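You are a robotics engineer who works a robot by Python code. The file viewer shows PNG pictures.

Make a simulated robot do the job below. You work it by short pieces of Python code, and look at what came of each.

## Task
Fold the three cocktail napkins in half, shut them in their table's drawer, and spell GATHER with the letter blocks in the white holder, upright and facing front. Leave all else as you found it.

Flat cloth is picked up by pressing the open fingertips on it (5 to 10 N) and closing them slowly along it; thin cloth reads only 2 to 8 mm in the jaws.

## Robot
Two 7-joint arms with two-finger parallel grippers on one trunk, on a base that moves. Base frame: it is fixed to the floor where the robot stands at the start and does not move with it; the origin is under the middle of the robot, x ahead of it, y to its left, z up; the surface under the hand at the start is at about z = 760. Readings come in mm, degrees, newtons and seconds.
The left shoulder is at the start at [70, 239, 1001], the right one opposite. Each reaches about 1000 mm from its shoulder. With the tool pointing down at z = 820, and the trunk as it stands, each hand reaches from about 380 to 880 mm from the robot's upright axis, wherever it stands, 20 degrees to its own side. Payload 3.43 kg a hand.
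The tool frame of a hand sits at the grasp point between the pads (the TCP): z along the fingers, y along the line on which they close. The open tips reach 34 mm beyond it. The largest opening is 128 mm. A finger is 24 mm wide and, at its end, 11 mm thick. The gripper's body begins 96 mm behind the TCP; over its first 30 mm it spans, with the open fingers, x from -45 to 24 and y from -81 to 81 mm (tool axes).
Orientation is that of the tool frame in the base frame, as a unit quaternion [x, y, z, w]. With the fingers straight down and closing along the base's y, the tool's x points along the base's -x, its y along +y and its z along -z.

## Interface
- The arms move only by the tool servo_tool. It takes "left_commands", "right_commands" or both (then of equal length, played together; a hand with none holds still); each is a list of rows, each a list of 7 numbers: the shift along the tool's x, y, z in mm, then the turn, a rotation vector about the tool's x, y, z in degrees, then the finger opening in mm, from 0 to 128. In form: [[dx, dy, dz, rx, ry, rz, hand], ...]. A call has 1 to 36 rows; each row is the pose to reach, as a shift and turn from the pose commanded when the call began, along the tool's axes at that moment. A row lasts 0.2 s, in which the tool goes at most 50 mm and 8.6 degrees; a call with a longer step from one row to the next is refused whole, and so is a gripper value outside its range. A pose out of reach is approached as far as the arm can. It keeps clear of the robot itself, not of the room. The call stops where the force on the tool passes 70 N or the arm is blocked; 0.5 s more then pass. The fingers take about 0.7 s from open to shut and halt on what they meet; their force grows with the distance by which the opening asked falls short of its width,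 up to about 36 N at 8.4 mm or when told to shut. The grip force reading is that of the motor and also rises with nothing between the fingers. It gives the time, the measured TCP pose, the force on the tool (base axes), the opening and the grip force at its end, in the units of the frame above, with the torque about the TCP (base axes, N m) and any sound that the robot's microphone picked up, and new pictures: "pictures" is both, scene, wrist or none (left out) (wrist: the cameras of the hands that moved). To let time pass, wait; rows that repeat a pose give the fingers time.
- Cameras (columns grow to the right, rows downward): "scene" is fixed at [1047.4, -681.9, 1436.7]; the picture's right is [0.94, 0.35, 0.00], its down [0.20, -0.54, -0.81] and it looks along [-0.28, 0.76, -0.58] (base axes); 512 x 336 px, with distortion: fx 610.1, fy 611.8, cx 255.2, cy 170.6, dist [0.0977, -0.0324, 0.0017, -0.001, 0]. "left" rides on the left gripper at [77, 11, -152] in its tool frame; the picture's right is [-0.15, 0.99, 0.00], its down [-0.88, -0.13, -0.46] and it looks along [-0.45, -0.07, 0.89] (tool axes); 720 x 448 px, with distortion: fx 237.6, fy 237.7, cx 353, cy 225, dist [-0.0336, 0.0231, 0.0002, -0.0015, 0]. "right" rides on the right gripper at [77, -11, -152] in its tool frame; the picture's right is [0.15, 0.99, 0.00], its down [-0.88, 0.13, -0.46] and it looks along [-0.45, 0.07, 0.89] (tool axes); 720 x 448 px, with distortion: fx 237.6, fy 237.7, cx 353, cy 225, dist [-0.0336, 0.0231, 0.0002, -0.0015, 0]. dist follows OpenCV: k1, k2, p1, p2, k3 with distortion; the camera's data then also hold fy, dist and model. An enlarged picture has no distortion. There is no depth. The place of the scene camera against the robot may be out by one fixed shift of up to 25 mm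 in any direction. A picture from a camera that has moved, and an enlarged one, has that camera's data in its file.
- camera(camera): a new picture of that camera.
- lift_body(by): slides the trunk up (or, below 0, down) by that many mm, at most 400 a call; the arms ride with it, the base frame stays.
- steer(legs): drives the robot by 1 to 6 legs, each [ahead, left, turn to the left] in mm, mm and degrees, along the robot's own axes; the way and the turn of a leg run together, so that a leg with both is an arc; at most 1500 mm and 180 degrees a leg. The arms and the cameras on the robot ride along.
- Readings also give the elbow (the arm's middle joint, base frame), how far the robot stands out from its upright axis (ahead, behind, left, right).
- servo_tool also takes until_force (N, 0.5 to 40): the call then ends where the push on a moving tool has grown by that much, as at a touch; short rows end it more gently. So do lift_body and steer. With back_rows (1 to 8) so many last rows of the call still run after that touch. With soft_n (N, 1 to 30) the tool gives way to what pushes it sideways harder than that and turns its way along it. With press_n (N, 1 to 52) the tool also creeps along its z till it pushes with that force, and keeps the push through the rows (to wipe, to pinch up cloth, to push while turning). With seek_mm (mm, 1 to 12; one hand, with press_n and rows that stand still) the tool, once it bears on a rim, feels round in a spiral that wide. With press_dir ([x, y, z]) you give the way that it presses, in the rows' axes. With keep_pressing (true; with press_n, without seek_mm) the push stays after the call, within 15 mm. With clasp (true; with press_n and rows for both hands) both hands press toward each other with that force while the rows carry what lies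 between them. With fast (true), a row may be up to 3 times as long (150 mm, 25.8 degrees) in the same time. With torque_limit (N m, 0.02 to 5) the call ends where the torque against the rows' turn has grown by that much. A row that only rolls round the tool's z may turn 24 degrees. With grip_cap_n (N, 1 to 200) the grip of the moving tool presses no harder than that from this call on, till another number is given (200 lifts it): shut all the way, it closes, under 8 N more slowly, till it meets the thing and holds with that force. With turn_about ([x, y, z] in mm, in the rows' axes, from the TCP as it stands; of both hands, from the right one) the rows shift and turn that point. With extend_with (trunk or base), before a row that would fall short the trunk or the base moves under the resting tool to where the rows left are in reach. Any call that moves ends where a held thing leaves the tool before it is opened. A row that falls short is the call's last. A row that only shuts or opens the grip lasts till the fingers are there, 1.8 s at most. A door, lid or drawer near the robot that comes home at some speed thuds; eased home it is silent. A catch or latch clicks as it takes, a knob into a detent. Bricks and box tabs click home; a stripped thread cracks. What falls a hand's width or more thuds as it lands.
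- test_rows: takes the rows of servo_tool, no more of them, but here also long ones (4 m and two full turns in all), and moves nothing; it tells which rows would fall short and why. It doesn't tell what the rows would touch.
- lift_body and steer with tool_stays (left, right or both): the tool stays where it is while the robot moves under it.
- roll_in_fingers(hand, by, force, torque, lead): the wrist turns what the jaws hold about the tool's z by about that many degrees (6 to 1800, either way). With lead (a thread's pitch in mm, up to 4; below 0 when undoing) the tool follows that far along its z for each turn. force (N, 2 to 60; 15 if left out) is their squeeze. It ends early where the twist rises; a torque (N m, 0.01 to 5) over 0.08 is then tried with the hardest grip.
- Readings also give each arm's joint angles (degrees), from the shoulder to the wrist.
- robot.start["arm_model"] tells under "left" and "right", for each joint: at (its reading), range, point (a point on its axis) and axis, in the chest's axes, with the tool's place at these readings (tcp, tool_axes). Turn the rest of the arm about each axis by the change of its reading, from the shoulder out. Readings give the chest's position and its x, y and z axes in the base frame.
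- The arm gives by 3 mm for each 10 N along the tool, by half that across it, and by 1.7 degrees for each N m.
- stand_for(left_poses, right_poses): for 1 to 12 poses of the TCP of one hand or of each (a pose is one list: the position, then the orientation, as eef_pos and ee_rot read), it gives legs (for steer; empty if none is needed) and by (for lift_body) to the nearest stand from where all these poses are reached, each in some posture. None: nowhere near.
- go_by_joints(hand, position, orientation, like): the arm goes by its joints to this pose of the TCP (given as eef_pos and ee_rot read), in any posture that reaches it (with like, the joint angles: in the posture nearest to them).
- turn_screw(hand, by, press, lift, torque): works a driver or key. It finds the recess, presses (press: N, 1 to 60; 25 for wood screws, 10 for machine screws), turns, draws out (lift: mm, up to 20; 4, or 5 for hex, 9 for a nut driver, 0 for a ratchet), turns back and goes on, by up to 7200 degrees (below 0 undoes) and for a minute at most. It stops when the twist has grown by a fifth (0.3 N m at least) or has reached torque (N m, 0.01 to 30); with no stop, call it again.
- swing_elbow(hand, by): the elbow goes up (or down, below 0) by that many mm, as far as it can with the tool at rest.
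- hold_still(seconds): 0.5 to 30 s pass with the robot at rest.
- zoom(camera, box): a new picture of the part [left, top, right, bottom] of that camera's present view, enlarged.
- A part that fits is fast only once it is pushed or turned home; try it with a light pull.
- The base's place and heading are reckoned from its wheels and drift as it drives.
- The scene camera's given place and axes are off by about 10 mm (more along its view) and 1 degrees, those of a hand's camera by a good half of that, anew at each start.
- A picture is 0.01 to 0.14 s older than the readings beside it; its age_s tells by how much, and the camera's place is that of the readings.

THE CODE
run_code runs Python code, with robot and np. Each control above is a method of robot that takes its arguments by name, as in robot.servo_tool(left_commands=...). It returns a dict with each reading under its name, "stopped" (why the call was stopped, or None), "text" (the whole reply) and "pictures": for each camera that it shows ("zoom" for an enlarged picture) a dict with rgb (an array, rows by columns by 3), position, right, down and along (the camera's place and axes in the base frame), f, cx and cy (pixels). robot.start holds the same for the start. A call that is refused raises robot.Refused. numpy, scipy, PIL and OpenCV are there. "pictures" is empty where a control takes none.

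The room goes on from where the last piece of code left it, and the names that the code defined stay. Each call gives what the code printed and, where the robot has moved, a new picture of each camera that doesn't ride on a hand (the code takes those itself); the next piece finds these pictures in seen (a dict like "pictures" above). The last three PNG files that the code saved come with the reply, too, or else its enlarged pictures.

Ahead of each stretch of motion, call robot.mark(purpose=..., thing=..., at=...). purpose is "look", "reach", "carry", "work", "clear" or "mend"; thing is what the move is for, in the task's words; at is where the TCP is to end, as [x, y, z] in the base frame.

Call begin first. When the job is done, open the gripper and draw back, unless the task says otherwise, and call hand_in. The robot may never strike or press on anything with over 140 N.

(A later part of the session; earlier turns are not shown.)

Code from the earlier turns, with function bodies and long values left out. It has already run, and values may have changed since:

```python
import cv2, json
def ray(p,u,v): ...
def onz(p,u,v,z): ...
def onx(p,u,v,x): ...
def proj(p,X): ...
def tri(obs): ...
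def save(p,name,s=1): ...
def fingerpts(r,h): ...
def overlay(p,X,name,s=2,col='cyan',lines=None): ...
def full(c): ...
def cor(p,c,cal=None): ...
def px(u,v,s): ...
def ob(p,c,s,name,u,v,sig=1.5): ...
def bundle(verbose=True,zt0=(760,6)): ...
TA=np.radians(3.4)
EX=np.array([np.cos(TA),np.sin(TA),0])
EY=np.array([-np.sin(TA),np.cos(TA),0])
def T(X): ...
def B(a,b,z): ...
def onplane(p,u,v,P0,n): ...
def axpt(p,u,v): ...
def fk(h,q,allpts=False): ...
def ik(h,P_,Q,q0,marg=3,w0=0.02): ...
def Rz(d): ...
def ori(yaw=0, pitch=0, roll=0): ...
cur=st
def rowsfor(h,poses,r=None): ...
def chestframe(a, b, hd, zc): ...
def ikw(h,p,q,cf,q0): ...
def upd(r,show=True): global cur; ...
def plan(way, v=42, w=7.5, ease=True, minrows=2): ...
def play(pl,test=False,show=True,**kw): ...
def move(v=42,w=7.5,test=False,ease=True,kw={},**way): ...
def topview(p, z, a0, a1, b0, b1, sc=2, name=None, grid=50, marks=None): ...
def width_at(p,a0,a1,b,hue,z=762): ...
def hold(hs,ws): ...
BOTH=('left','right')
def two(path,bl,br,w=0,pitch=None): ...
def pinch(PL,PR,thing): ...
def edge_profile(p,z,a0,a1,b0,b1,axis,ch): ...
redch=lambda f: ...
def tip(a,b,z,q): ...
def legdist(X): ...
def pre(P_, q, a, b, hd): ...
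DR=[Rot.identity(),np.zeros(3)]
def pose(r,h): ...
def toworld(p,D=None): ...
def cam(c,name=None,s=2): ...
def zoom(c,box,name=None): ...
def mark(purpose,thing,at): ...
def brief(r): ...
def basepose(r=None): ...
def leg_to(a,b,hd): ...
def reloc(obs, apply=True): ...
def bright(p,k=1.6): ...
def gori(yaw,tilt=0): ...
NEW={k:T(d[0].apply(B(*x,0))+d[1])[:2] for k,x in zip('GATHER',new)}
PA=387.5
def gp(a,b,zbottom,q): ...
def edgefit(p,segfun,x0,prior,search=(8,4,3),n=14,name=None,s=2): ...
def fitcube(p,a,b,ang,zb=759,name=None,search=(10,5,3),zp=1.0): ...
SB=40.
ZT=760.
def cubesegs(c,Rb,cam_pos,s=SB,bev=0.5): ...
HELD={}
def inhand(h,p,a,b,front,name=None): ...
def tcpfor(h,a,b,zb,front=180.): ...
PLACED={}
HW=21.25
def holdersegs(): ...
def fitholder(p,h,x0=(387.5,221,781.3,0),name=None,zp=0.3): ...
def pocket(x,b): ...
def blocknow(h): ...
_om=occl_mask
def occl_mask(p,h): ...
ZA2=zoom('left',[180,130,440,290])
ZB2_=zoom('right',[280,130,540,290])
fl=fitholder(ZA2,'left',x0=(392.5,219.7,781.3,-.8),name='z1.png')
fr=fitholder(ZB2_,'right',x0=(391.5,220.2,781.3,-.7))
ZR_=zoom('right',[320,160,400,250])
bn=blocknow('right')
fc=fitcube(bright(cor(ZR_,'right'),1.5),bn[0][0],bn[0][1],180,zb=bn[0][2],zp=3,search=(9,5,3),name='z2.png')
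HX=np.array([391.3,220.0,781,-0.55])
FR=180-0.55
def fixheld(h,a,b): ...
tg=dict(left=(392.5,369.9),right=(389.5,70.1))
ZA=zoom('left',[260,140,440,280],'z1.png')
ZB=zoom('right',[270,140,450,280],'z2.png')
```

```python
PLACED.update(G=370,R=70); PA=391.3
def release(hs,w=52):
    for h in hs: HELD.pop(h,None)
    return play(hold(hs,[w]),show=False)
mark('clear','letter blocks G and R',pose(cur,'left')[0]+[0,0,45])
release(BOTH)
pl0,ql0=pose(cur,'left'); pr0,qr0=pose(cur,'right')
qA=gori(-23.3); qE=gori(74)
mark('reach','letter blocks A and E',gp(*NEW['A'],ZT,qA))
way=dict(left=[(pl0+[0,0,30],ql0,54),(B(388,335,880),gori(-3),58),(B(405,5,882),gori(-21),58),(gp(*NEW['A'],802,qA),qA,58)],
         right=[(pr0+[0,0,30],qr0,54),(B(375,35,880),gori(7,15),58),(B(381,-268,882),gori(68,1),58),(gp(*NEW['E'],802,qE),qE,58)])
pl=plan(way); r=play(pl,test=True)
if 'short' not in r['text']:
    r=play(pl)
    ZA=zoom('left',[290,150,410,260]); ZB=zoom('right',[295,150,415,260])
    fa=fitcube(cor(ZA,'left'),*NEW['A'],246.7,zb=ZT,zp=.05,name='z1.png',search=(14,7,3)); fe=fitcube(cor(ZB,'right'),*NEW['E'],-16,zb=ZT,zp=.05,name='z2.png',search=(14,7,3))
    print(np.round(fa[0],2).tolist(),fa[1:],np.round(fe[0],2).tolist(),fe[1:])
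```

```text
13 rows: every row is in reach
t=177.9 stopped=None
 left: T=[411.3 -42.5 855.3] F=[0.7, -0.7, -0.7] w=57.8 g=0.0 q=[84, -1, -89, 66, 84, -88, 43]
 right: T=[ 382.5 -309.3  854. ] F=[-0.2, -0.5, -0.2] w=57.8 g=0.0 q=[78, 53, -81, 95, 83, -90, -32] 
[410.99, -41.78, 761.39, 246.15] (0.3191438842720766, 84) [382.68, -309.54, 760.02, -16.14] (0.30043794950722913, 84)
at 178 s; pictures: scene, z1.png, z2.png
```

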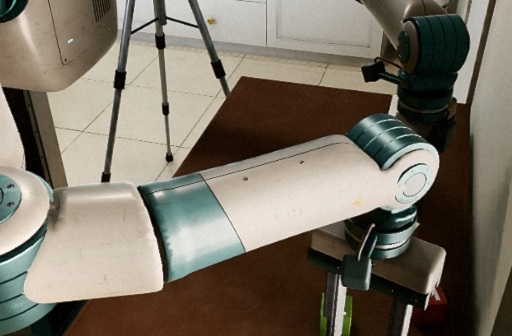

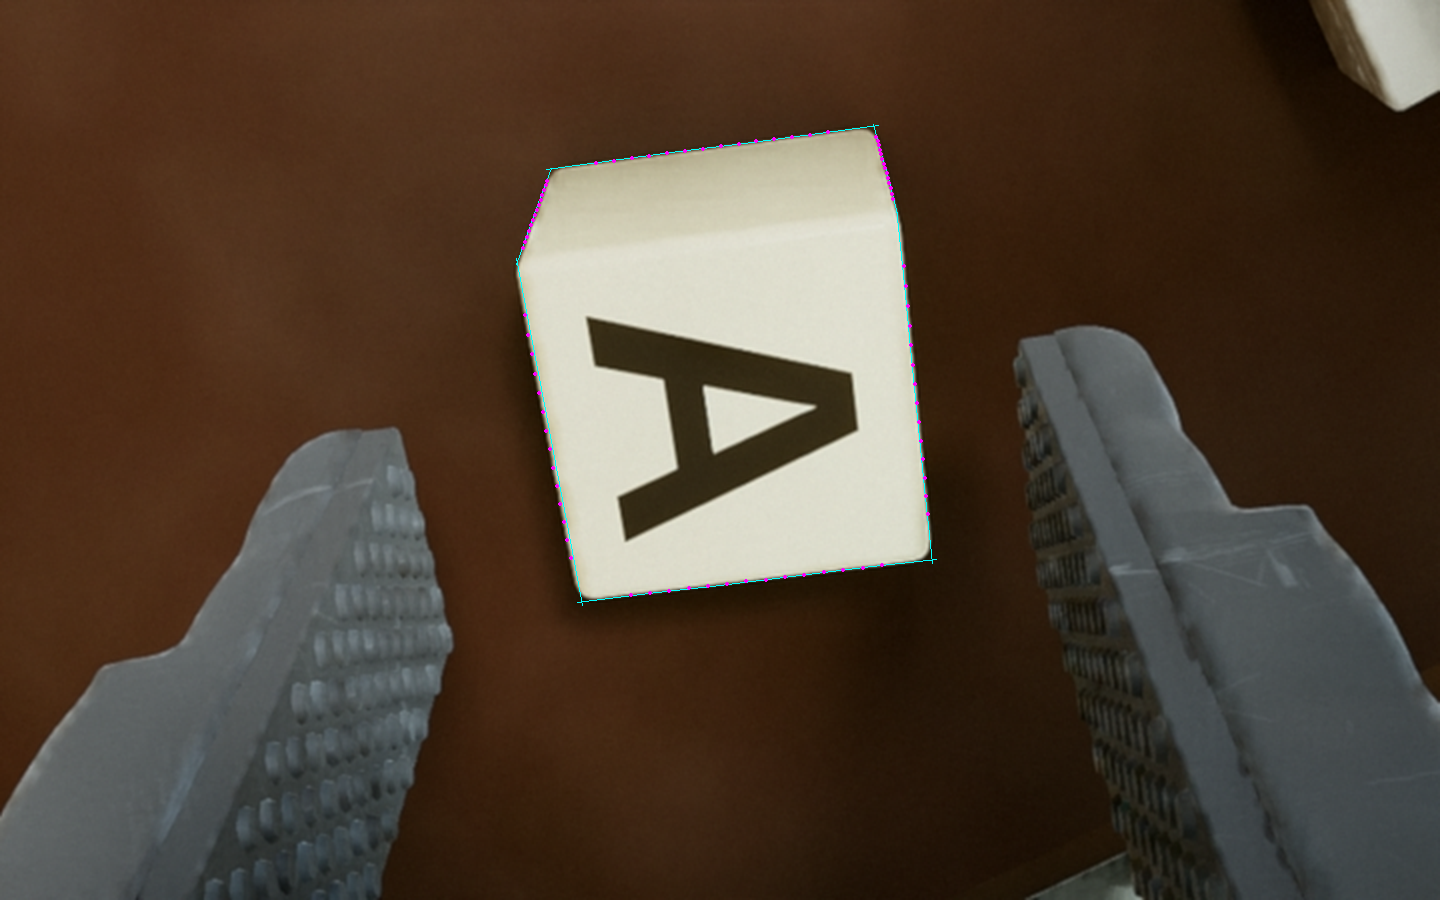

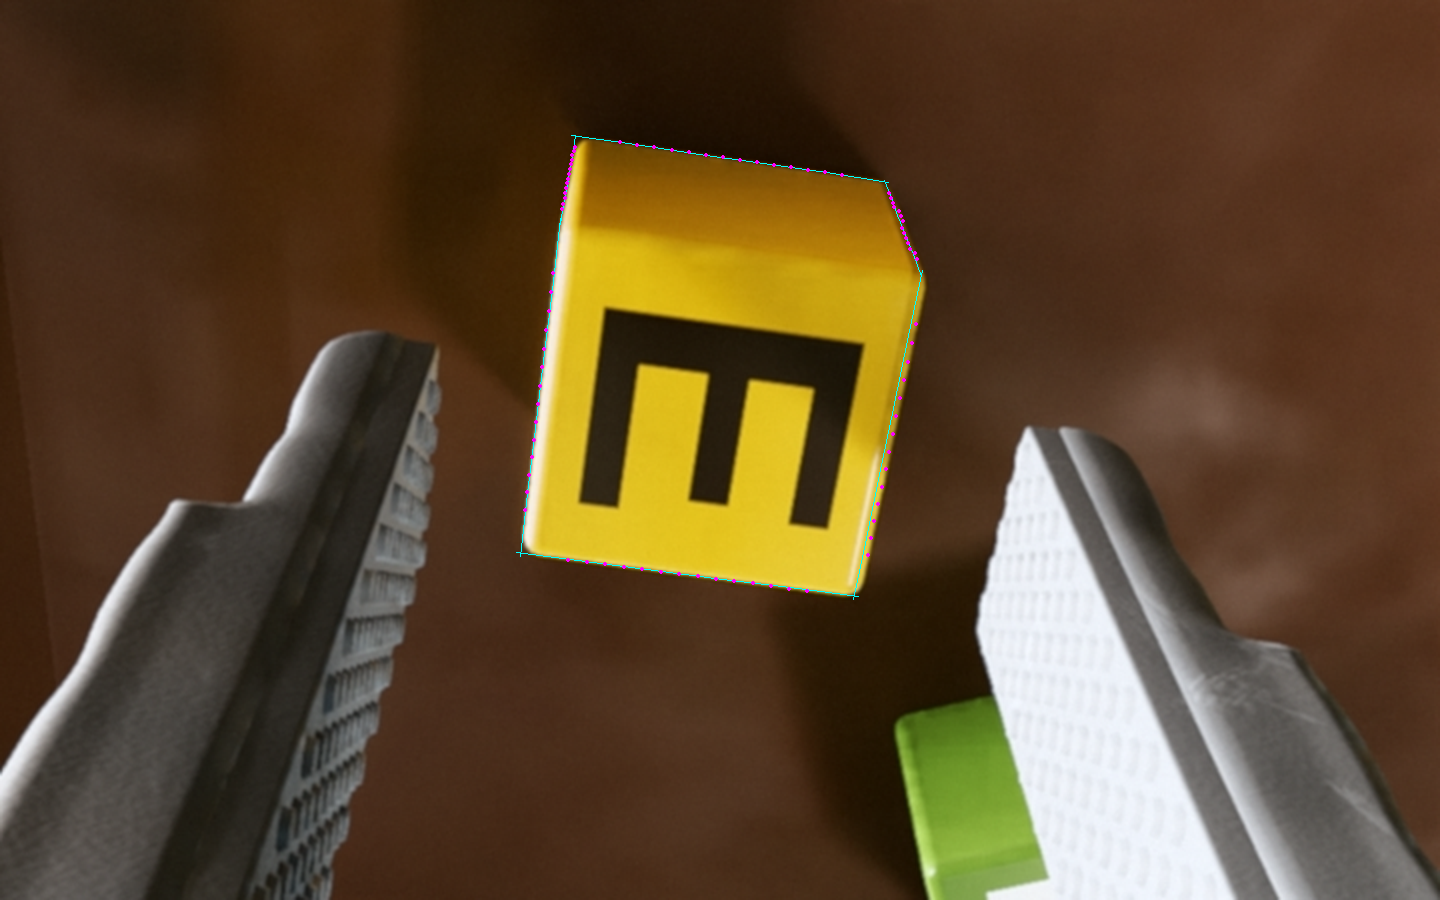

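```python
def toz(p,x,zb):
    c=B(x[0],x[1],x[2]+SB/2); o=p['position']; c2=o+(c-o)*(zb+SB/2-o[2])/(c[2]-o[2]); return T(c2)[:2]
def inhand(h,p,a,b,front,name=None):
    pc=cor(p,h); f=fitcube(pc,a,b,front,zb=ZT,name=name,zp=1); x=f[0]; P_,q=pose(cur,h); ab=toz(pc,x,ZT)
    c=q.inv().apply(B(*ab,ZT+SB/2)-P_)
    yang=np.degrees(np.arctan2(q.apply([0,1,0])@EY,q.apply([0,1,0])@EX)); fa=yang+90*np.round((x[3]-yang)/90)
    HELD[h]=(c,q.inv()*Rz(np.degrees(TA)+fa)); print(h,np.round(x,2).tolist(),f[1:],'centre in tool',c.round(2).tolist(),'front',round(fa,2))
aA=toz(cor(ZA,'left'),fa[0],ZT); aE=fe[0][:2]; qA=gori(-23.6); qE=gori(73.9)
r=move(left=[(gp(*aA,ZT-1,qA),qA,56)],right=[(gp(*aE,ZT-1,qE),qE,56)],v=22,kw=dict(show=False))
r=play(hold(BOTH,[0,0]))
ZA=zoom('left',[290,165,410,275]); ZB=zoom('right',[295,165,415,275])
inhand('left',ZA,*aA,246.4); inhand('right',ZB,*aE,-16.1)
tg=dict(left=pocket(HX,311),right=pocket(HX,131)); print(tg)
way=dict(left=[(*tcpfor('left',*aA,785,246.4),0),(*tcpfor('left',408,-15,828,240),0),(*tcpfor('left',398,140,830,212),0),(*tcpfor('left',393,290,826,184),0),(*tcpfor('left',*tg['left'],805,FR),0),(*tcpfor('left',*tg['left'],786,FR),0)],
         right=[(*tcpfor('right',*aE,785,-16.1),0),(*tcpfor('right',383,-280,828,-35),0),(*tcpfor('right',386,-85,830,-104),0),(*tcpfor('right',389,108,826,-172),0),(*tcpfor('right',*tg['right'],805,FR),0),(*tcpfor('right',*tg['right'],786,FR),0)])
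mark('carry','letter blocks A and E',tcpfor('left',*tg['left'],772,FR)[0])
pl=plan(way,v=38,w=8); r=play(pl,test=True)
def check(h,b,box,name=None):
    Z=zoom(h,box); f=fitholder(Z,h,x0=HX,name=name); bn=blocknow(h)
    Z2_=zoom(h,[290,165,415,275]); fc=fitcube(cor(Z2_,h),bn[0][0],bn[0][1],180+bn[1][2],zb=bn[0][2],zp=1,search=(6,3)); ab=toz(cor(Z2_,h),fc[0],bn[0][2])
    pk=pocket(f[0],b); print(h,'holder',np.round(f[0],2).tolist(),f[1:],'pocket',pk.round(2).tolist(),'block',bn[0].round(2).tolist(),bn[1].round(2).tolist(),'seen',ab.round(2).tolist(),round(fc[0][3],2)); return pk,ab
if 'short' not in r['text'] and min(cur['left_width'],cur['right_width'])>37:
    r=play(pl)
    cl=check('left',311,[260,70,450,290],'z1.png'); cr=check('right',131,[260,40,450,290],'z2.png')
```

```text
t=180.2 stopped=None
 left: T=[411.  -41.9 813.3] F=[0.4, -0.9, 0.3] w=38.9 g=36.0 q=[81, -2, -92, 64, 83, -85, 42]
 right: T=[ 382.7 -309.9  813.3] F=[0.4, 0.2, 0.8] w=38.9 g=35.9 q=[74, 53, -81, 94, 80, -86, -32] 
left [411.03, -42.17, 760.28, 246.04] (0.22112422181348235, 84) centre in tool [-0.36, -0.21, 33.3] front 246.54
right [383.5, -310.01, 760.08, -16.04] (0.29706501467605684, 84) centre in tool [-0.08, -0.74, 33.3] front -16.02
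{'left': array([392.2, 310. ]), 'right': array([390.4, 130. ])}
24 rows: every row is in reach
t=186.6 stopped=None
 left: T=[394.2 310.7 839.2] F=[1.0, -1.3, -0.7] w=38.9 g=36.2 q=[84, 40, -91, 92, 85, -85, -40]
 right: T=[392.1 130.2 838. ] F=[-0.4, 0.3, -0.9] w=38.9 g=35.8 q=[75, 3, -77, 73, 72, -97, 160] 
left holder [392.18, 219.43, 780.41, -0.09] (0.2450712181468643, 45) pocket [392.32, 309.43] block [393.81, 310.53, 785.9] [-0.03, -0.2, -0.68] seen [393.47, 310.3] 178.73
right holder [390.33, 220.48, 779.6, -0.46] (0.31758227408327155, 105) pocket [389.61, 130.48] block [391.27, 129.83, 784.7] [0.39, 0.04, -0.6] seen [390.84, 129.97] 179.52
at 187 s; pictures: scene, z1.png, z2.png
```

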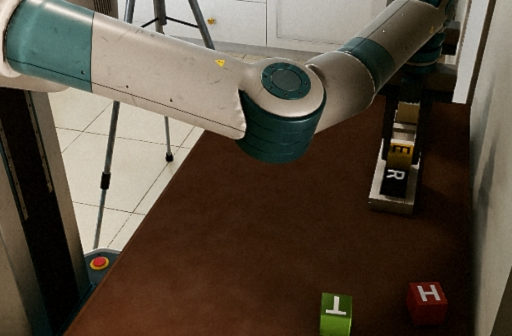

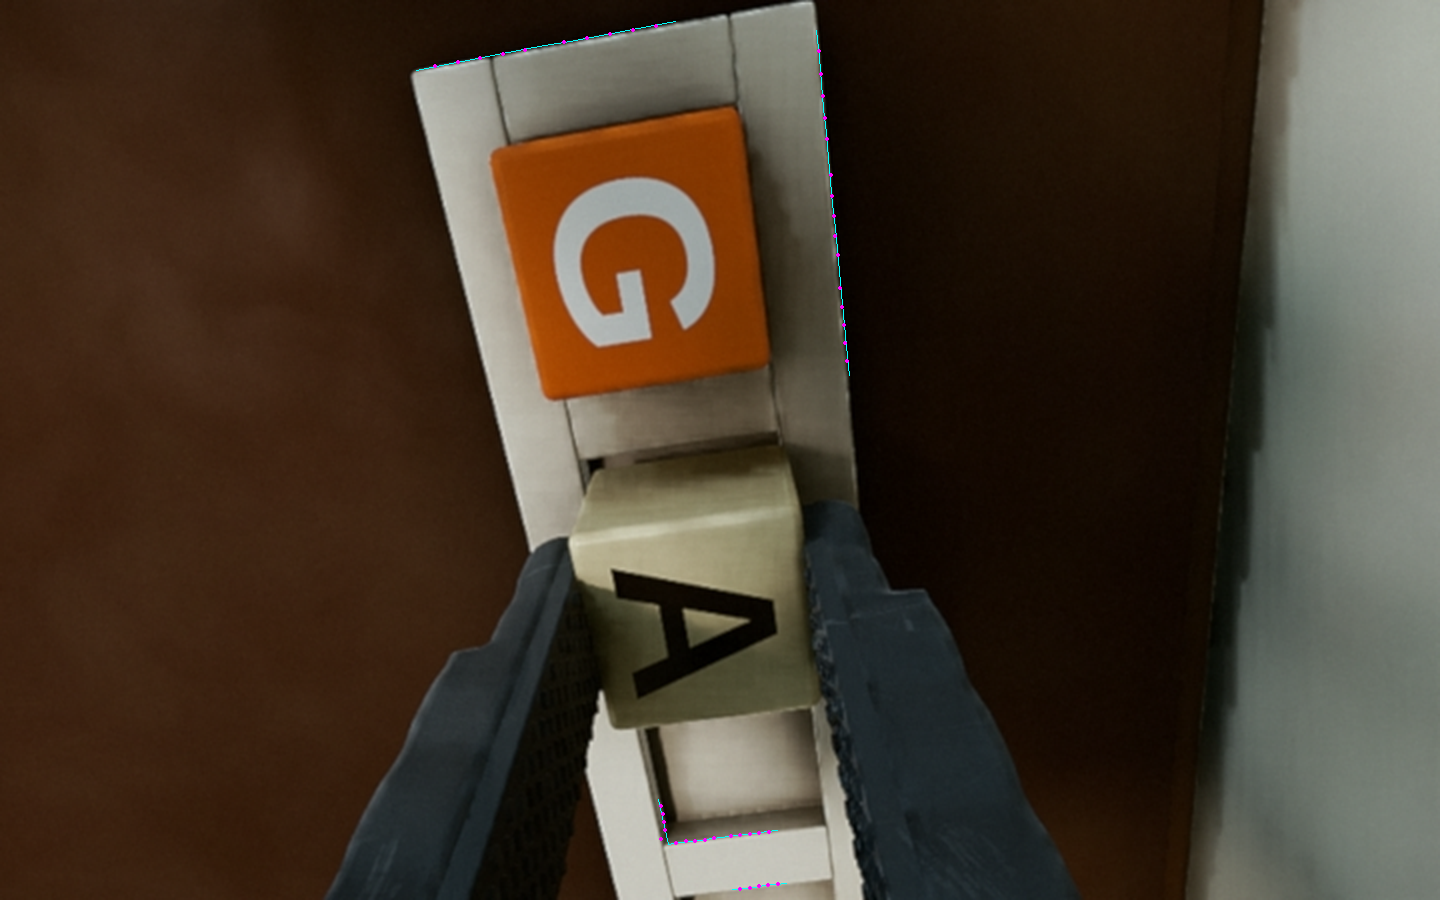

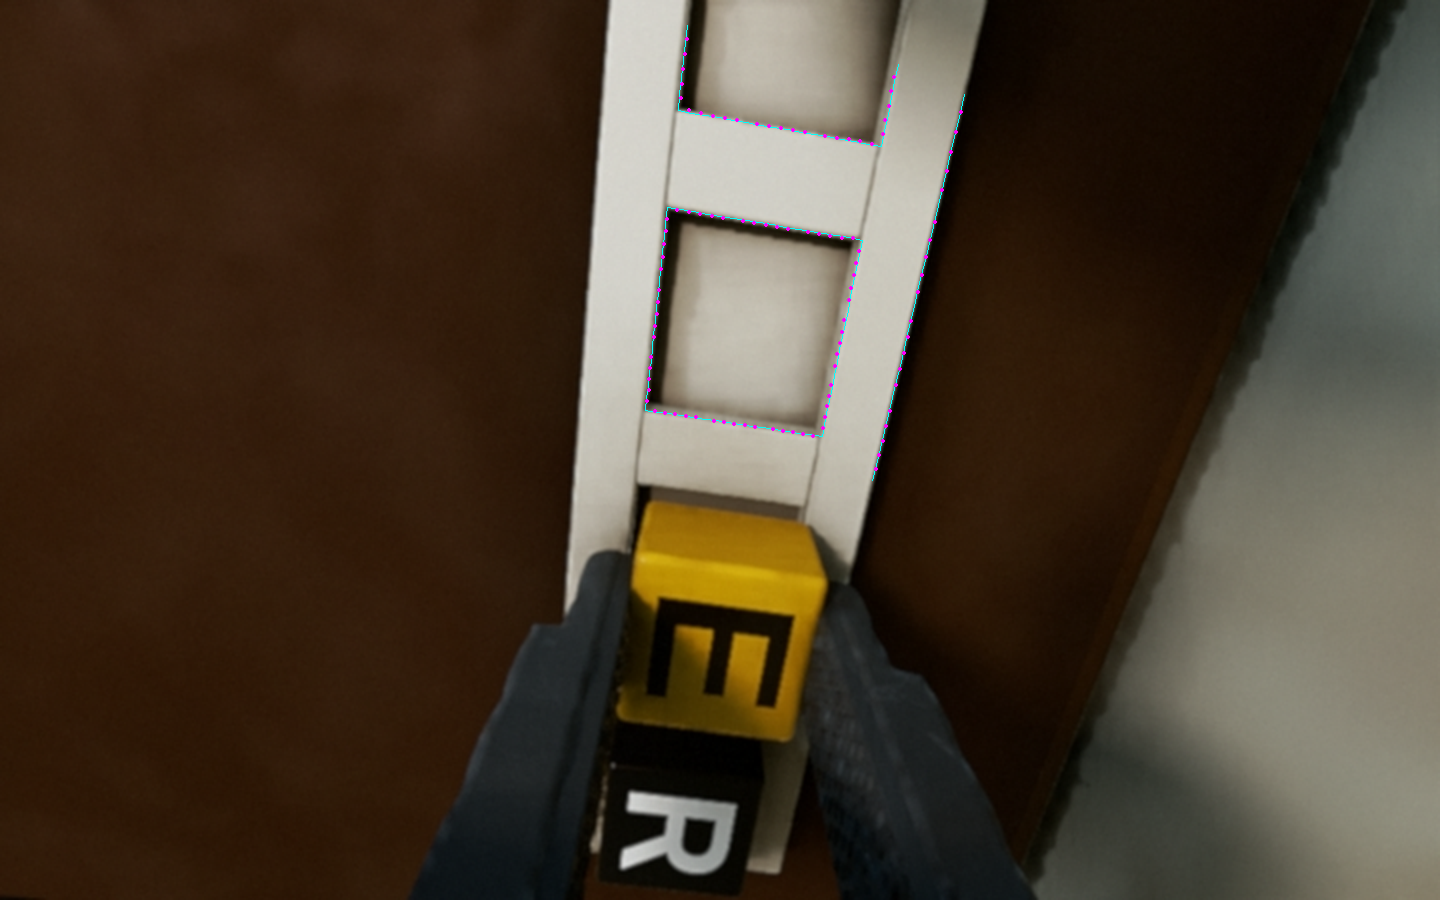

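```python
def setdown(cs):
    pl={}
    for h,(pk,ab) in cs.items():
        fixheld(h,*ab); bn=blocknow(h)[0]
        pl[h]=[(*tcpfor(h,*pk,z,FR),0) for z in(784,782,779,776,773.5,771.5,769.5,767.5)]
    r=play(pl,until_force=4); print([blocknow(h)[0].round(2).tolist() for h in cs]); return r
r=setdown(dict(left=cl,right=cr))
ZA=zoom('left',[260,110,450,280],'z1.png'); ZB=zoom('right',[260,110,450,280],'z2.png')
```

```text
t=188.1 stopped=stopped in row 5 (left hand): the force on the tool changed by as much as was asked; the commanded pose now lies on the row's line, as far along as the tool got
 left: T=[392.6 309.1 835.4] F=[-0.5, 0.1, 1.6] w=38.9 g=36.4 q=[83, 40, -91, 93, 84, -85, -39]
 right: T=[390.7 130.4 834.3] F=[0.2, -0.3, -0.5] w=38.9 g=35.9 q=[74, 3, -77, 74, 71, -97, 160] {'stopped in row 5 (left hand)': "the force on the tool changed by as much as was asked; the commanded pose now lies on the row's line, as far along as the tool got"}
[[392.12, 308.61, 782.1], [389.27, 130.37, 781.01]]
at 188 s; pictures: scene, z1.png, z2.png
```

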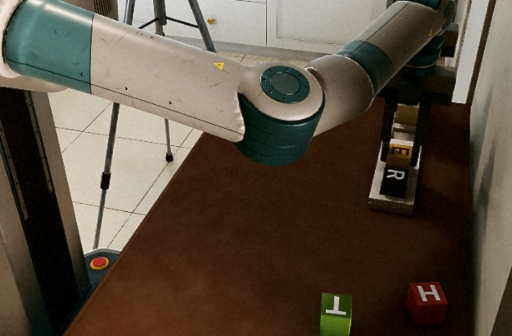

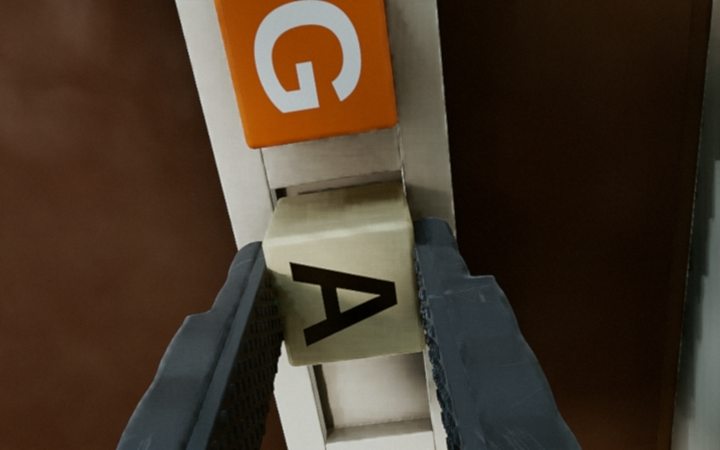

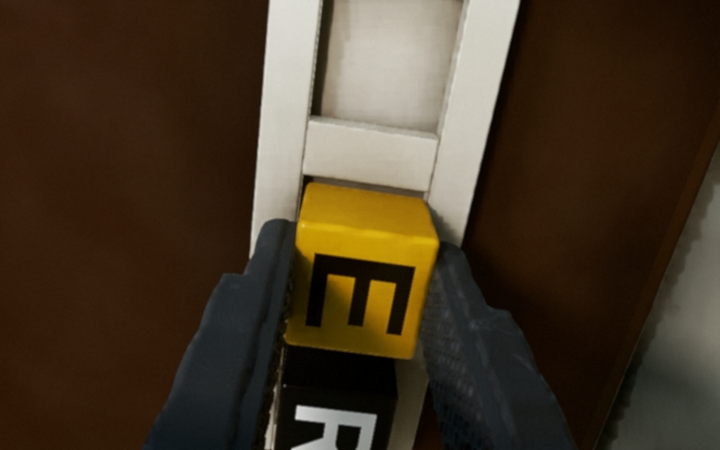

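```python
Z=zoom('left',[305,150,395,205],'z1.png')
bn=blocknow('left')[0]
topview(cor(Z,'left'),782,355,430,305,350,14,'z2.png',grid=5,marks=[(bn[0]+i*20,bn[1]+20) for i in(-1,0,1)]);
```

```text
at 188 s; pictures: z1.png, z2.png
```

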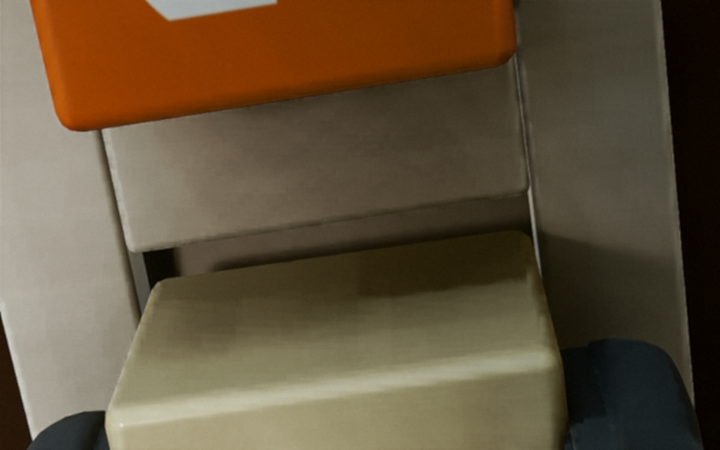

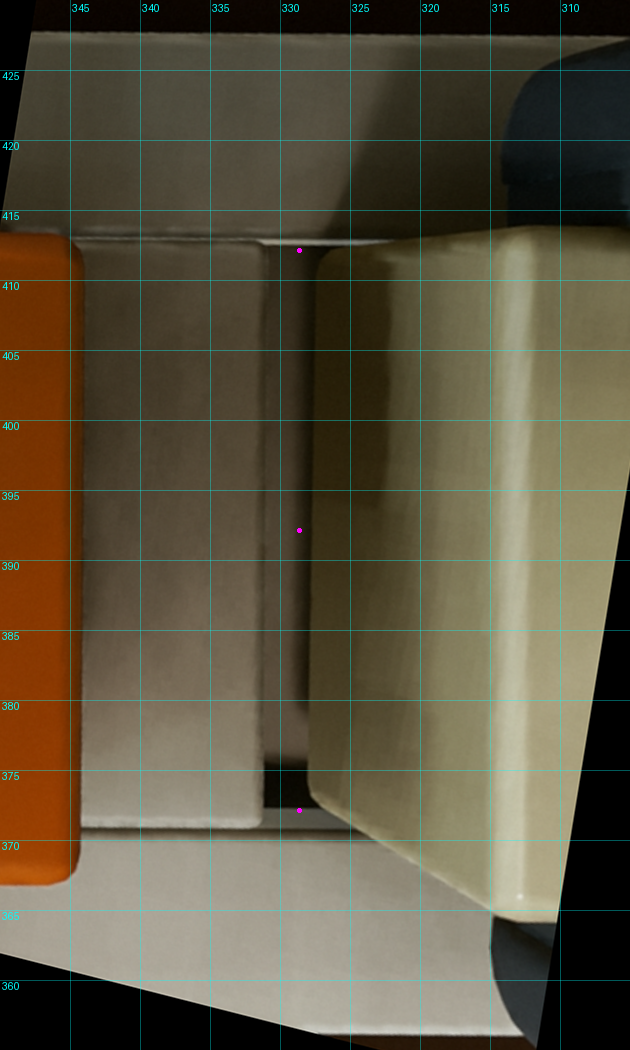

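```python
br_=blocknow('right')[0]
pl=dict(left=[(*tcpfor('left',391.9,310.3,z,180.1),0) for z in(783,783,780.5,778,775.5,773,771,769,767)],right=[(*tcpfor('right',389.6,130.4,z,FR),0) for z in(781,781,779.5,777.5,775.5,773,771,769,767)])
r=play(pl,until_force=4); print([blocknow(h)[0].round(2).tolist() for h in BOTH])
ZA=zoom('left',[260,110,450,280],'z1.png'); ZB=zoom('right',[260,110,450,280],'z2.png')
```

```text
t=190.5 stopped=stopped in row 9 (right hand): the force on the tool changed by as much as was asked; the commanded pose now lies on the row's line, as far along as the tool got
 left: T=[393.  311.1 825.3] F=[0.1, -1.0, 0.5] w=38.9 g=36.2 q=[82, 40, -91, 92, 83, -84, -39]
 right: T=[390.8 130.2 825.6] F=[-1.2, 1.0, 1.5] w=38.9 g=36.2 q=[74, 3, -77, 74, 71, -96, 159] {'stopped in row 9 (right hand)': "the force on the tool changed by as much as was asked; the commanded pose now lies on the row's line, as far along as the tool got"}
[[392.45, 310.64, 772.0], [389.55, 130.25, 772.3]]
at 190 s; pictures: scene, z1.png, z2.png
```

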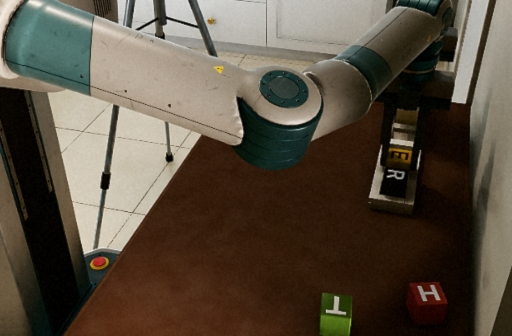

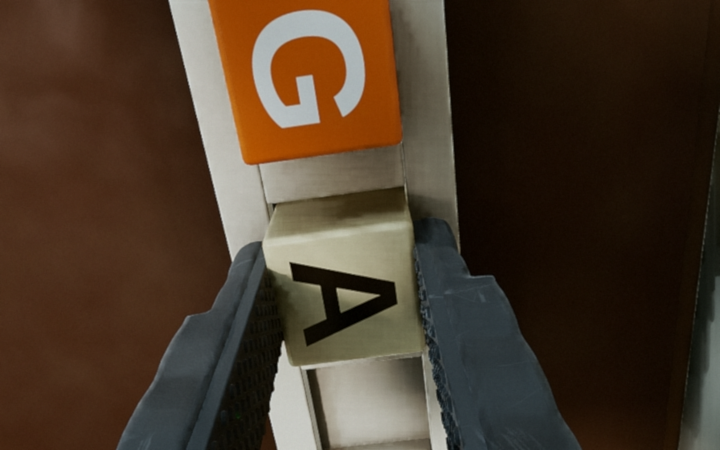

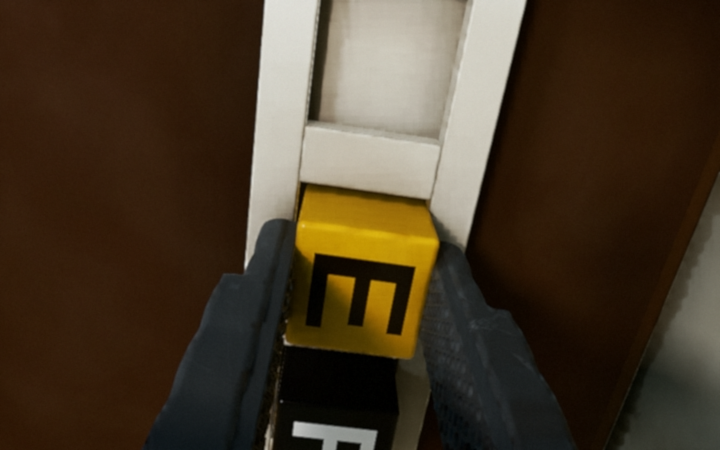

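```python
PLACED.update(A=310,E=130); HX=np.array([391.0,220.2,782,-0.55])
qT=gori(6.3,12); zT=qT.apply([0,0,1])
ps=[(B(385,95,882),gori(-80),58),(gp(*NEW['T'],802,qT),qT,58),(B(385,100,880),gori(70,12),58),(gp(391.3,250,772,gori(89.5,12)),gori(89.5,12),58)]
LP=(B(215,350,905),gori(-35,20),70)
print(robot.test_rows(right_commands=rowsfor('right',ps),left_commands=rowsfor('left',[(B(392,311,885),gori(-90),58),LP,LP,LP]))['text'])
mark('clear','letter blocks A and E',pose(cur,'left')[0]+[0,0,45])
release(BOTH)
pl0,ql0=pose(cur,'left'); pr0,qr0=pose(cur,'right')
mark('reach','letter block T',gp(*NEW['T'],ZT,qT))
way=dict(left=[(pl0+[0,0,30],ql0,54),(B(375,315,880),gori(-84,2),58),(B(235,346,903),gori(-41,18),70),LP],
         right=[(pr0+[0,0,30],qr0,54),(B(385,100,880),gori(-82,1),58),(B(335,-190,882),gori(-2,11),58),(gp(*NEW['T'],ZT,qT)-42*zT,qT,58)])
pl=plan(way); r=play(pl,test=True)
if 'short' not in r['text']:
    r=play(pl)
    ZB=zoom('right',[295,150,415,260]); L40=cam('left','z1.png')
    ft=fitcube(cor(ZB,'right'),*NEW['T'],96.3,zb=ZT,zp=1,name='z2.png',search=(14,7,3)); aT=toz(cor(ZB,'right'),ft[0],ZT)
    print(np.round(ft[0],2).tolist(),ft[1:],aT)
```

```text
right hand would fall short: row 4 (row 4: joint 3, 7 at its end (1 is at the shoulder); short by 66.0 mm and 145.0 degrees; another posture of the arm reaches the last pose; with extend_with the robot looks for a place from which the rows are in reach)
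16 rows: every row is in reach
t=196.1 stopped=None
 left: T=[214.5 350.1 904.3] F=[-0.4, -1.5, -0.1] w=70.0 g=0.0 q=[80, 71, -84, 137, 76, -73, 31]
 right: T=[ 329.1 -228.6  852.7] F=[0.0, 0.1, -0.6] w=56.8 g=0.1 q=[75, 55, -81, 118, 70, -84, 57] 
[341.63, -227.88, 759.94, 96.96] (0.37549024194040737, 84) [ 341.6 -227.9]
at 196 s; pictures: scene, z1.png, z2.png
```

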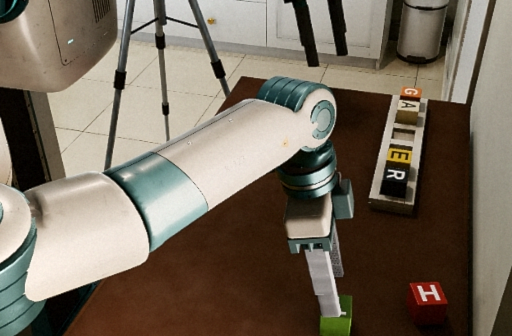

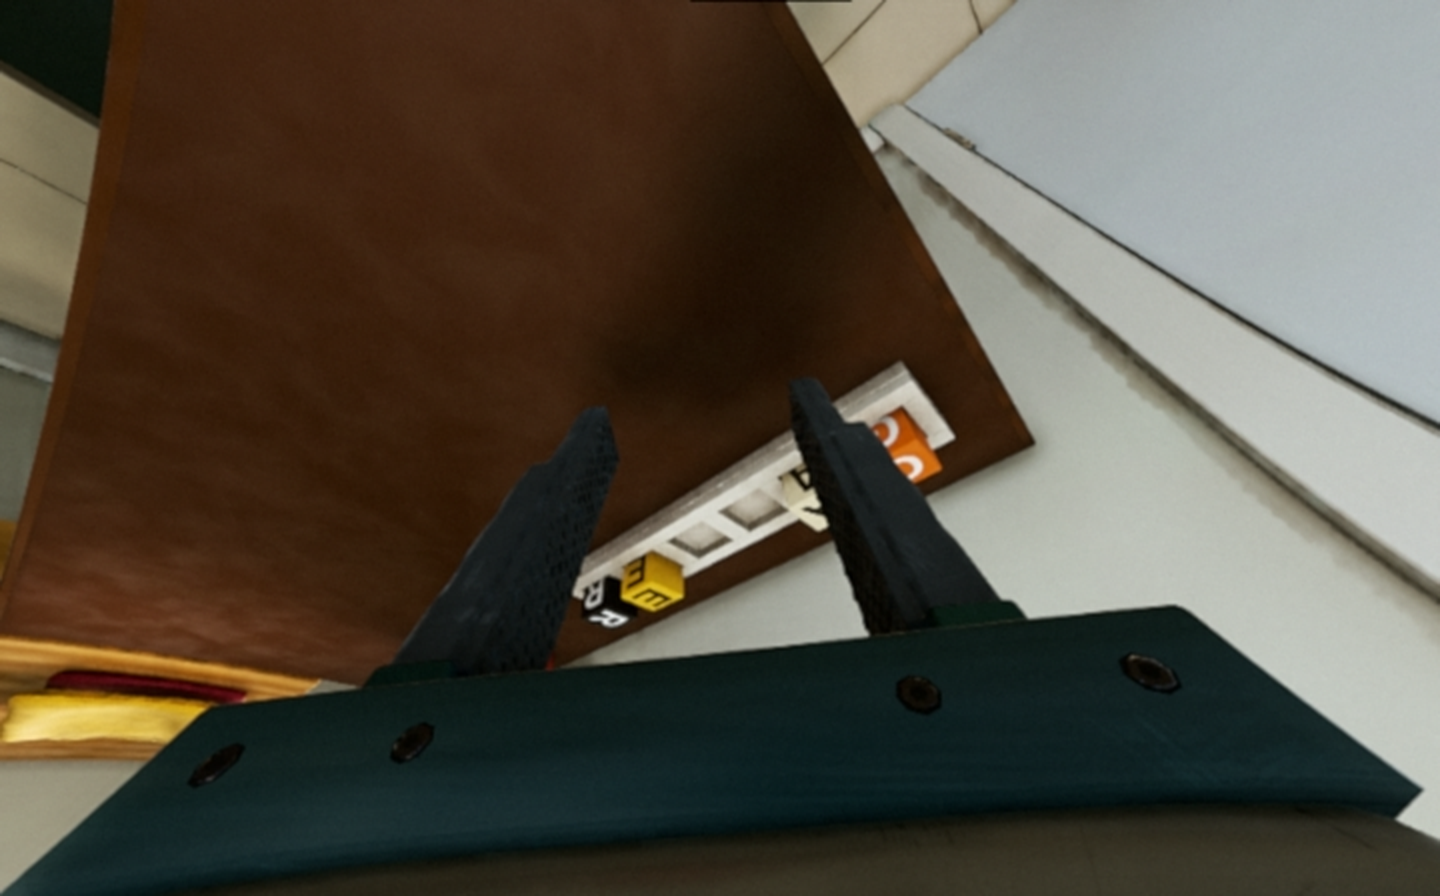

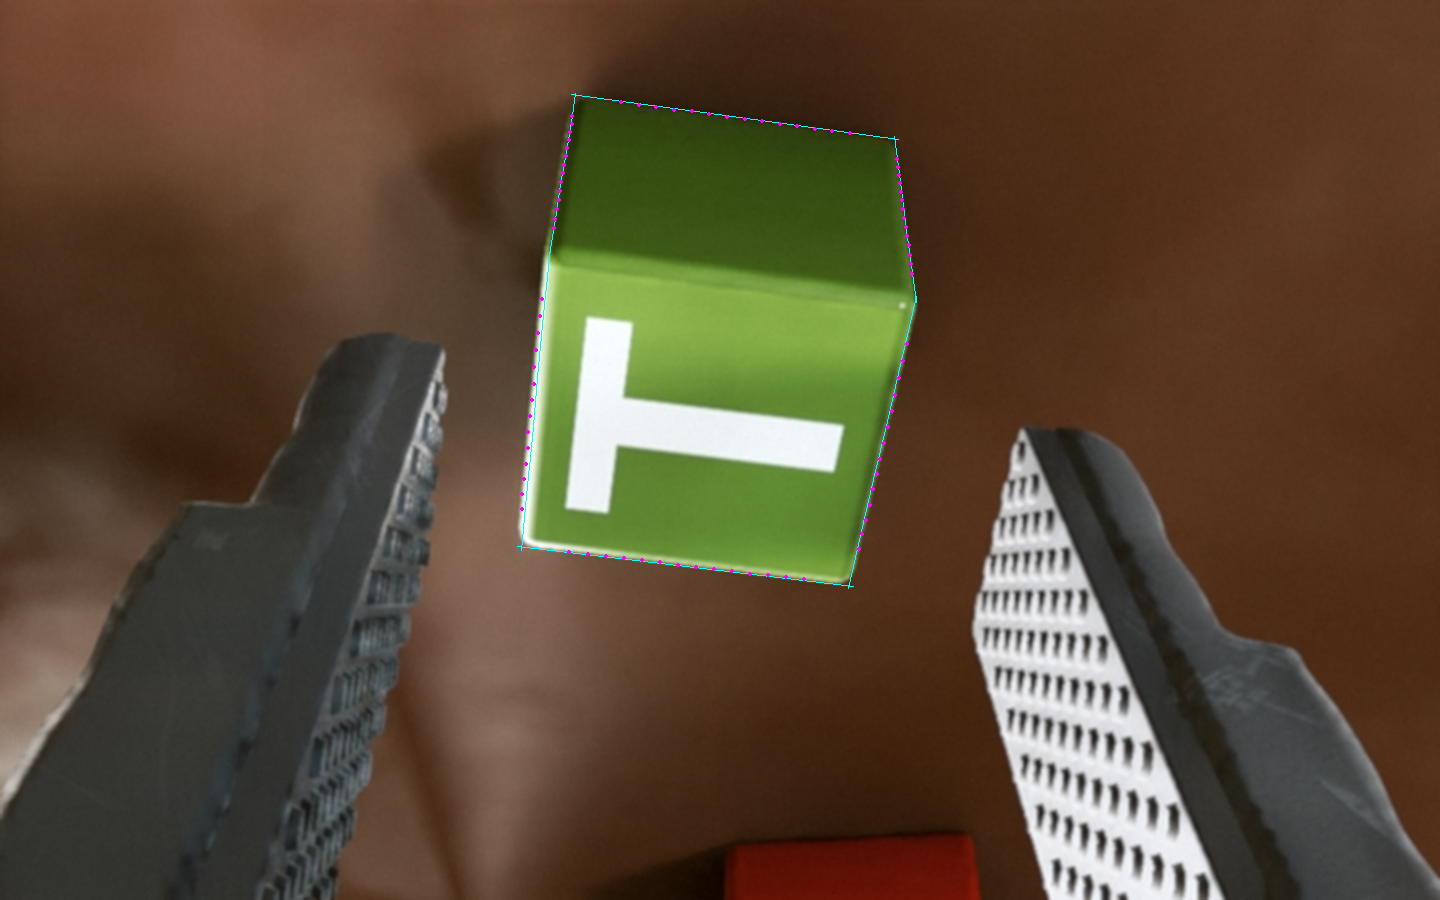

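```python
el=DR[0].apply(cur['left_elbow'])+DR[1]; print('left elbow',T(el),round(legdist(el)))
qT=gori(6.7,12)
r=move(right=[(gp(*aT,ZT-.5,qT),qT,56)],v=22,kw=dict(show=False))
r=play(hold(['right'],[0,0]))
ZB=zoom('right',[295,165,415,275]); inhand('right',ZB,*aT,96.7)
tgT=pocket(HX,251)
way=dict(right=[(*tcpfor('right',*aT,785,96.7),0),(*tcpfor('right',345,-198,828,104),0),(*tcpfor('right',368,20,832,142),0),(*tcpfor('right',389,230,828,176),0),(*tcpfor('right',*tgT,808,FR),0),(*tcpfor('right',*tgT,786.5,FR),0)])
mark('carry','letter block T',tcpfor('right',*tgT,772,FR)[0])
pl=plan(way,v=38,w=8); r=play(pl,test=True)
if 'short' not in r['text'] and cur['right_width']>37:
    r=play(pl)
    cr=check('right',251,[260,40,450,290],'z2.png'); Z=zoom('right',[320,150,410,215],'z1.png')
```

```text
left elbow [ -29.8  685.6 1127. ] 270
t=198.3 stopped=None
 left: T=[214.5 350.1 904.3] F=[-0.3, -1.4, -0.6] w=70.0 g=0.1 q=[80, 71, -84, 137, 76, -73, 31]
 right: T=[ 335.8 -228.8  813.3] F=[0.3, -0.3, 0.2] w=38.9 g=36.4 q=[71, 54, -82, 115, 67, -81, 56] 
right [341.72, -228.74, 759.3, 96.6] (0.4985065111137523, 84) centre in tool [1.52, -0.52, 33.71] front 96.71
16 rows: every row is in reach
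t=202.8 stopped=None
 left: T=[215.2 351.  904.4] F=[-0.6, -0.9, 0.2] w=70.0 g=0.0 q=[80, 71, -83, 137, 76, -73, 31]
 right: T=[390.4 245.  841. ] F=[0.1, 0.4, -0.3] w=38.9 g=36.7 q=[80, -5, -85, 64, 82, -79, -20] 
right holder [391.0, 220.73, 781.93, -0.68] (0.45641341652465106, 80) pocket [391.36, 250.73] block [391.14, 250.64, 787.73] [-0.32, 0.05, -0.28] seen [391.27, 251.17] 180.07
at 203 s; pictures: scene, z2.png, z1.png
```

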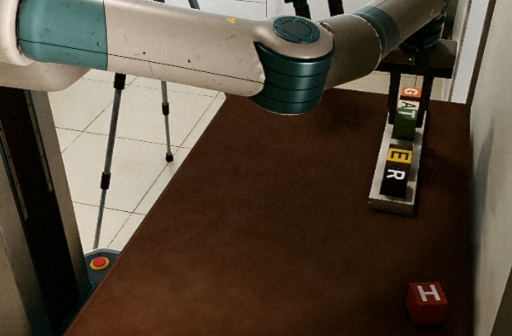

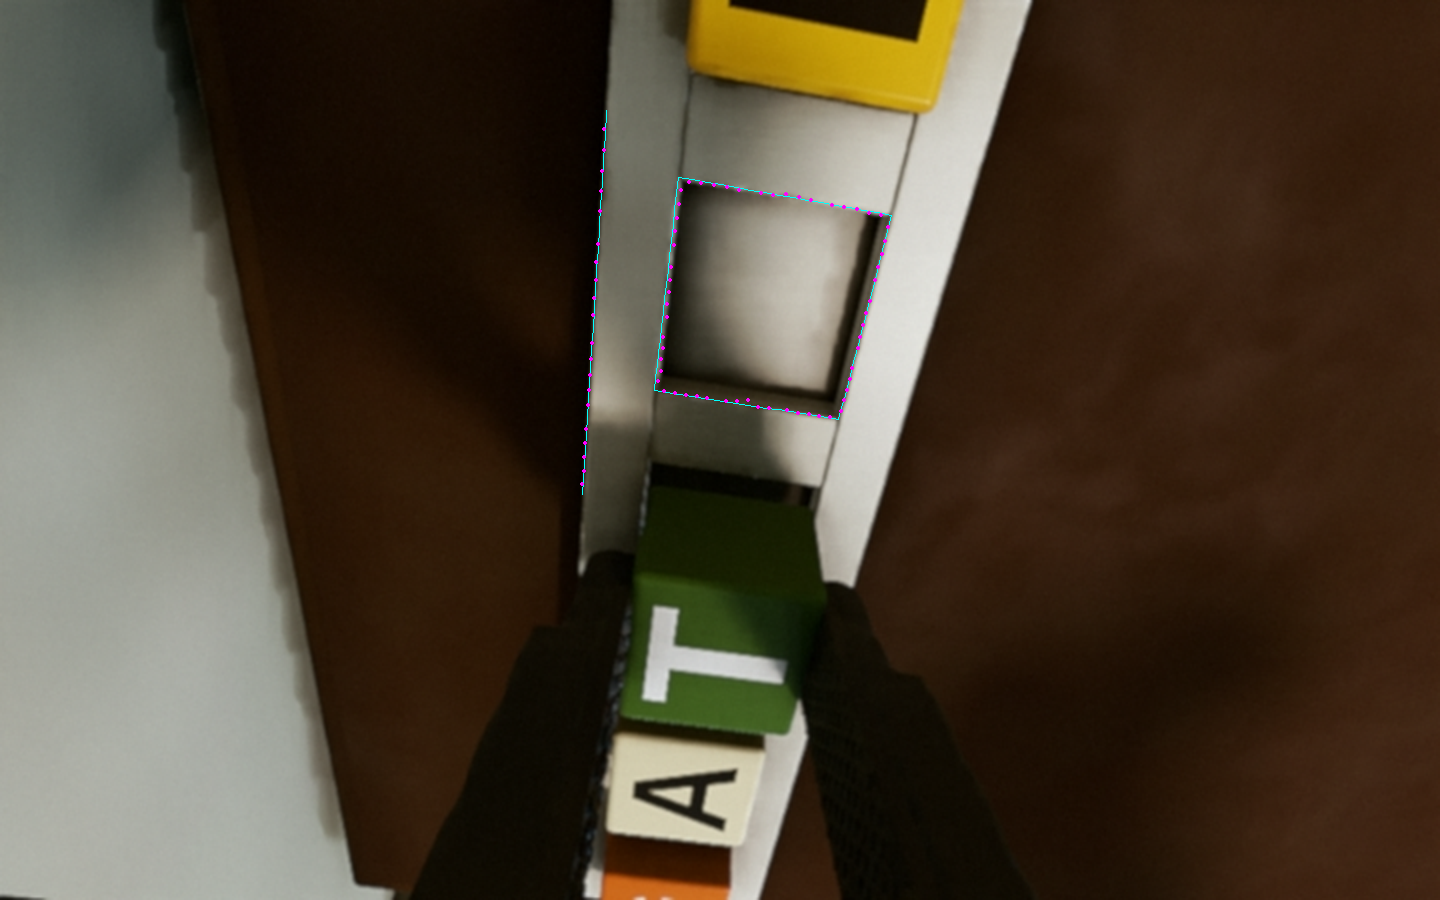

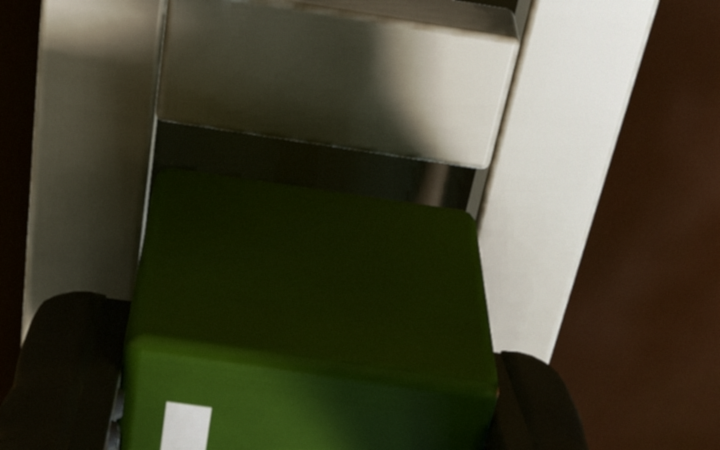

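```python
r=setdown(dict(right=cr))
if blocknow('right')[0][2]<773.5:
    PLACED.update(T=250.5)
    qH=gori(19.7,14); zH=qH.apply([0,0,1])
    mark('clear','letter block T',pose(cur,'right')[0]+[0,0,45]); release(['right'])
    pr0,qr0=pose(cur,'right')
    mark('reach','letter block H',gp(*NEW['H'],ZT,qH))
    pl=plan(dict(right=[(pr0+[0,0,30],qr0,54),(B(392,215,880),gori(83,12),58),(B(432,-135,882),gori(26,14),58),(gp(*NEW['H'],ZT,qH)-42*zH,qH,58)])); r=play(pl,test=True)
    if 'short' not in r['text']:
        r=play(pl); ZB=zoom('right',[295,150,415,260])
        fh=fitcube(cor(ZB,'right'),*NEW['H'],109.7,zb=ZT,zp=1,name='z2.png',search=(14,7,3)); aH=toz(cor(ZB,'right'),fh[0],ZT)
        print(np.round(fh[0],2).tolist(),fh[1:],aH)
```

```text
t=205.1 stopped=stopped in row 8 (right hand): the force on the tool changed by as much as was asked; the commanded pose now lies on the row's line, as far along as the tool got
 left: T=[215.1 351.  904.3] F=[-1.1, -1.1, 0.0] w=70.0 g=0.1 q=[80, 71, -83, 137, 76, -73, 31]
 right: T=[390.3 243.9 825.3] F=[-0.3, 0.6, 0.9] w=38.9 g=36.3 q=[78, -5, -86, 63, 81, -78, -20] {'stopped in row 8 (right hand)': "the force on the tool changed by as much as was asked; the commanded pose now lies on the row's line, as far along as the tool got"}
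[[391.25, 249.82, 771.99]]
13 rows: every row is in reach
t=209.5 stopped=None
 left: T=[215.2 350.4 904.6] F=[-0.2, -1.6, -0.5] w=70.0 g=0.1 q=[80, 71, -83, 137, 76, -73, 31]
 right: T=[ 441.2 -178.4  854.7] F=[0.8, -0.3, -0.3] w=57.8 g=0.0 q=[77, 43, -80, 96, 73, -80, 35] 
[454.61, -173.86, 761.3, 110.46] (0.21592567054353018, 84) [ 455.4 -173.5]
at 210 s; pictures: scene, z2.png
```

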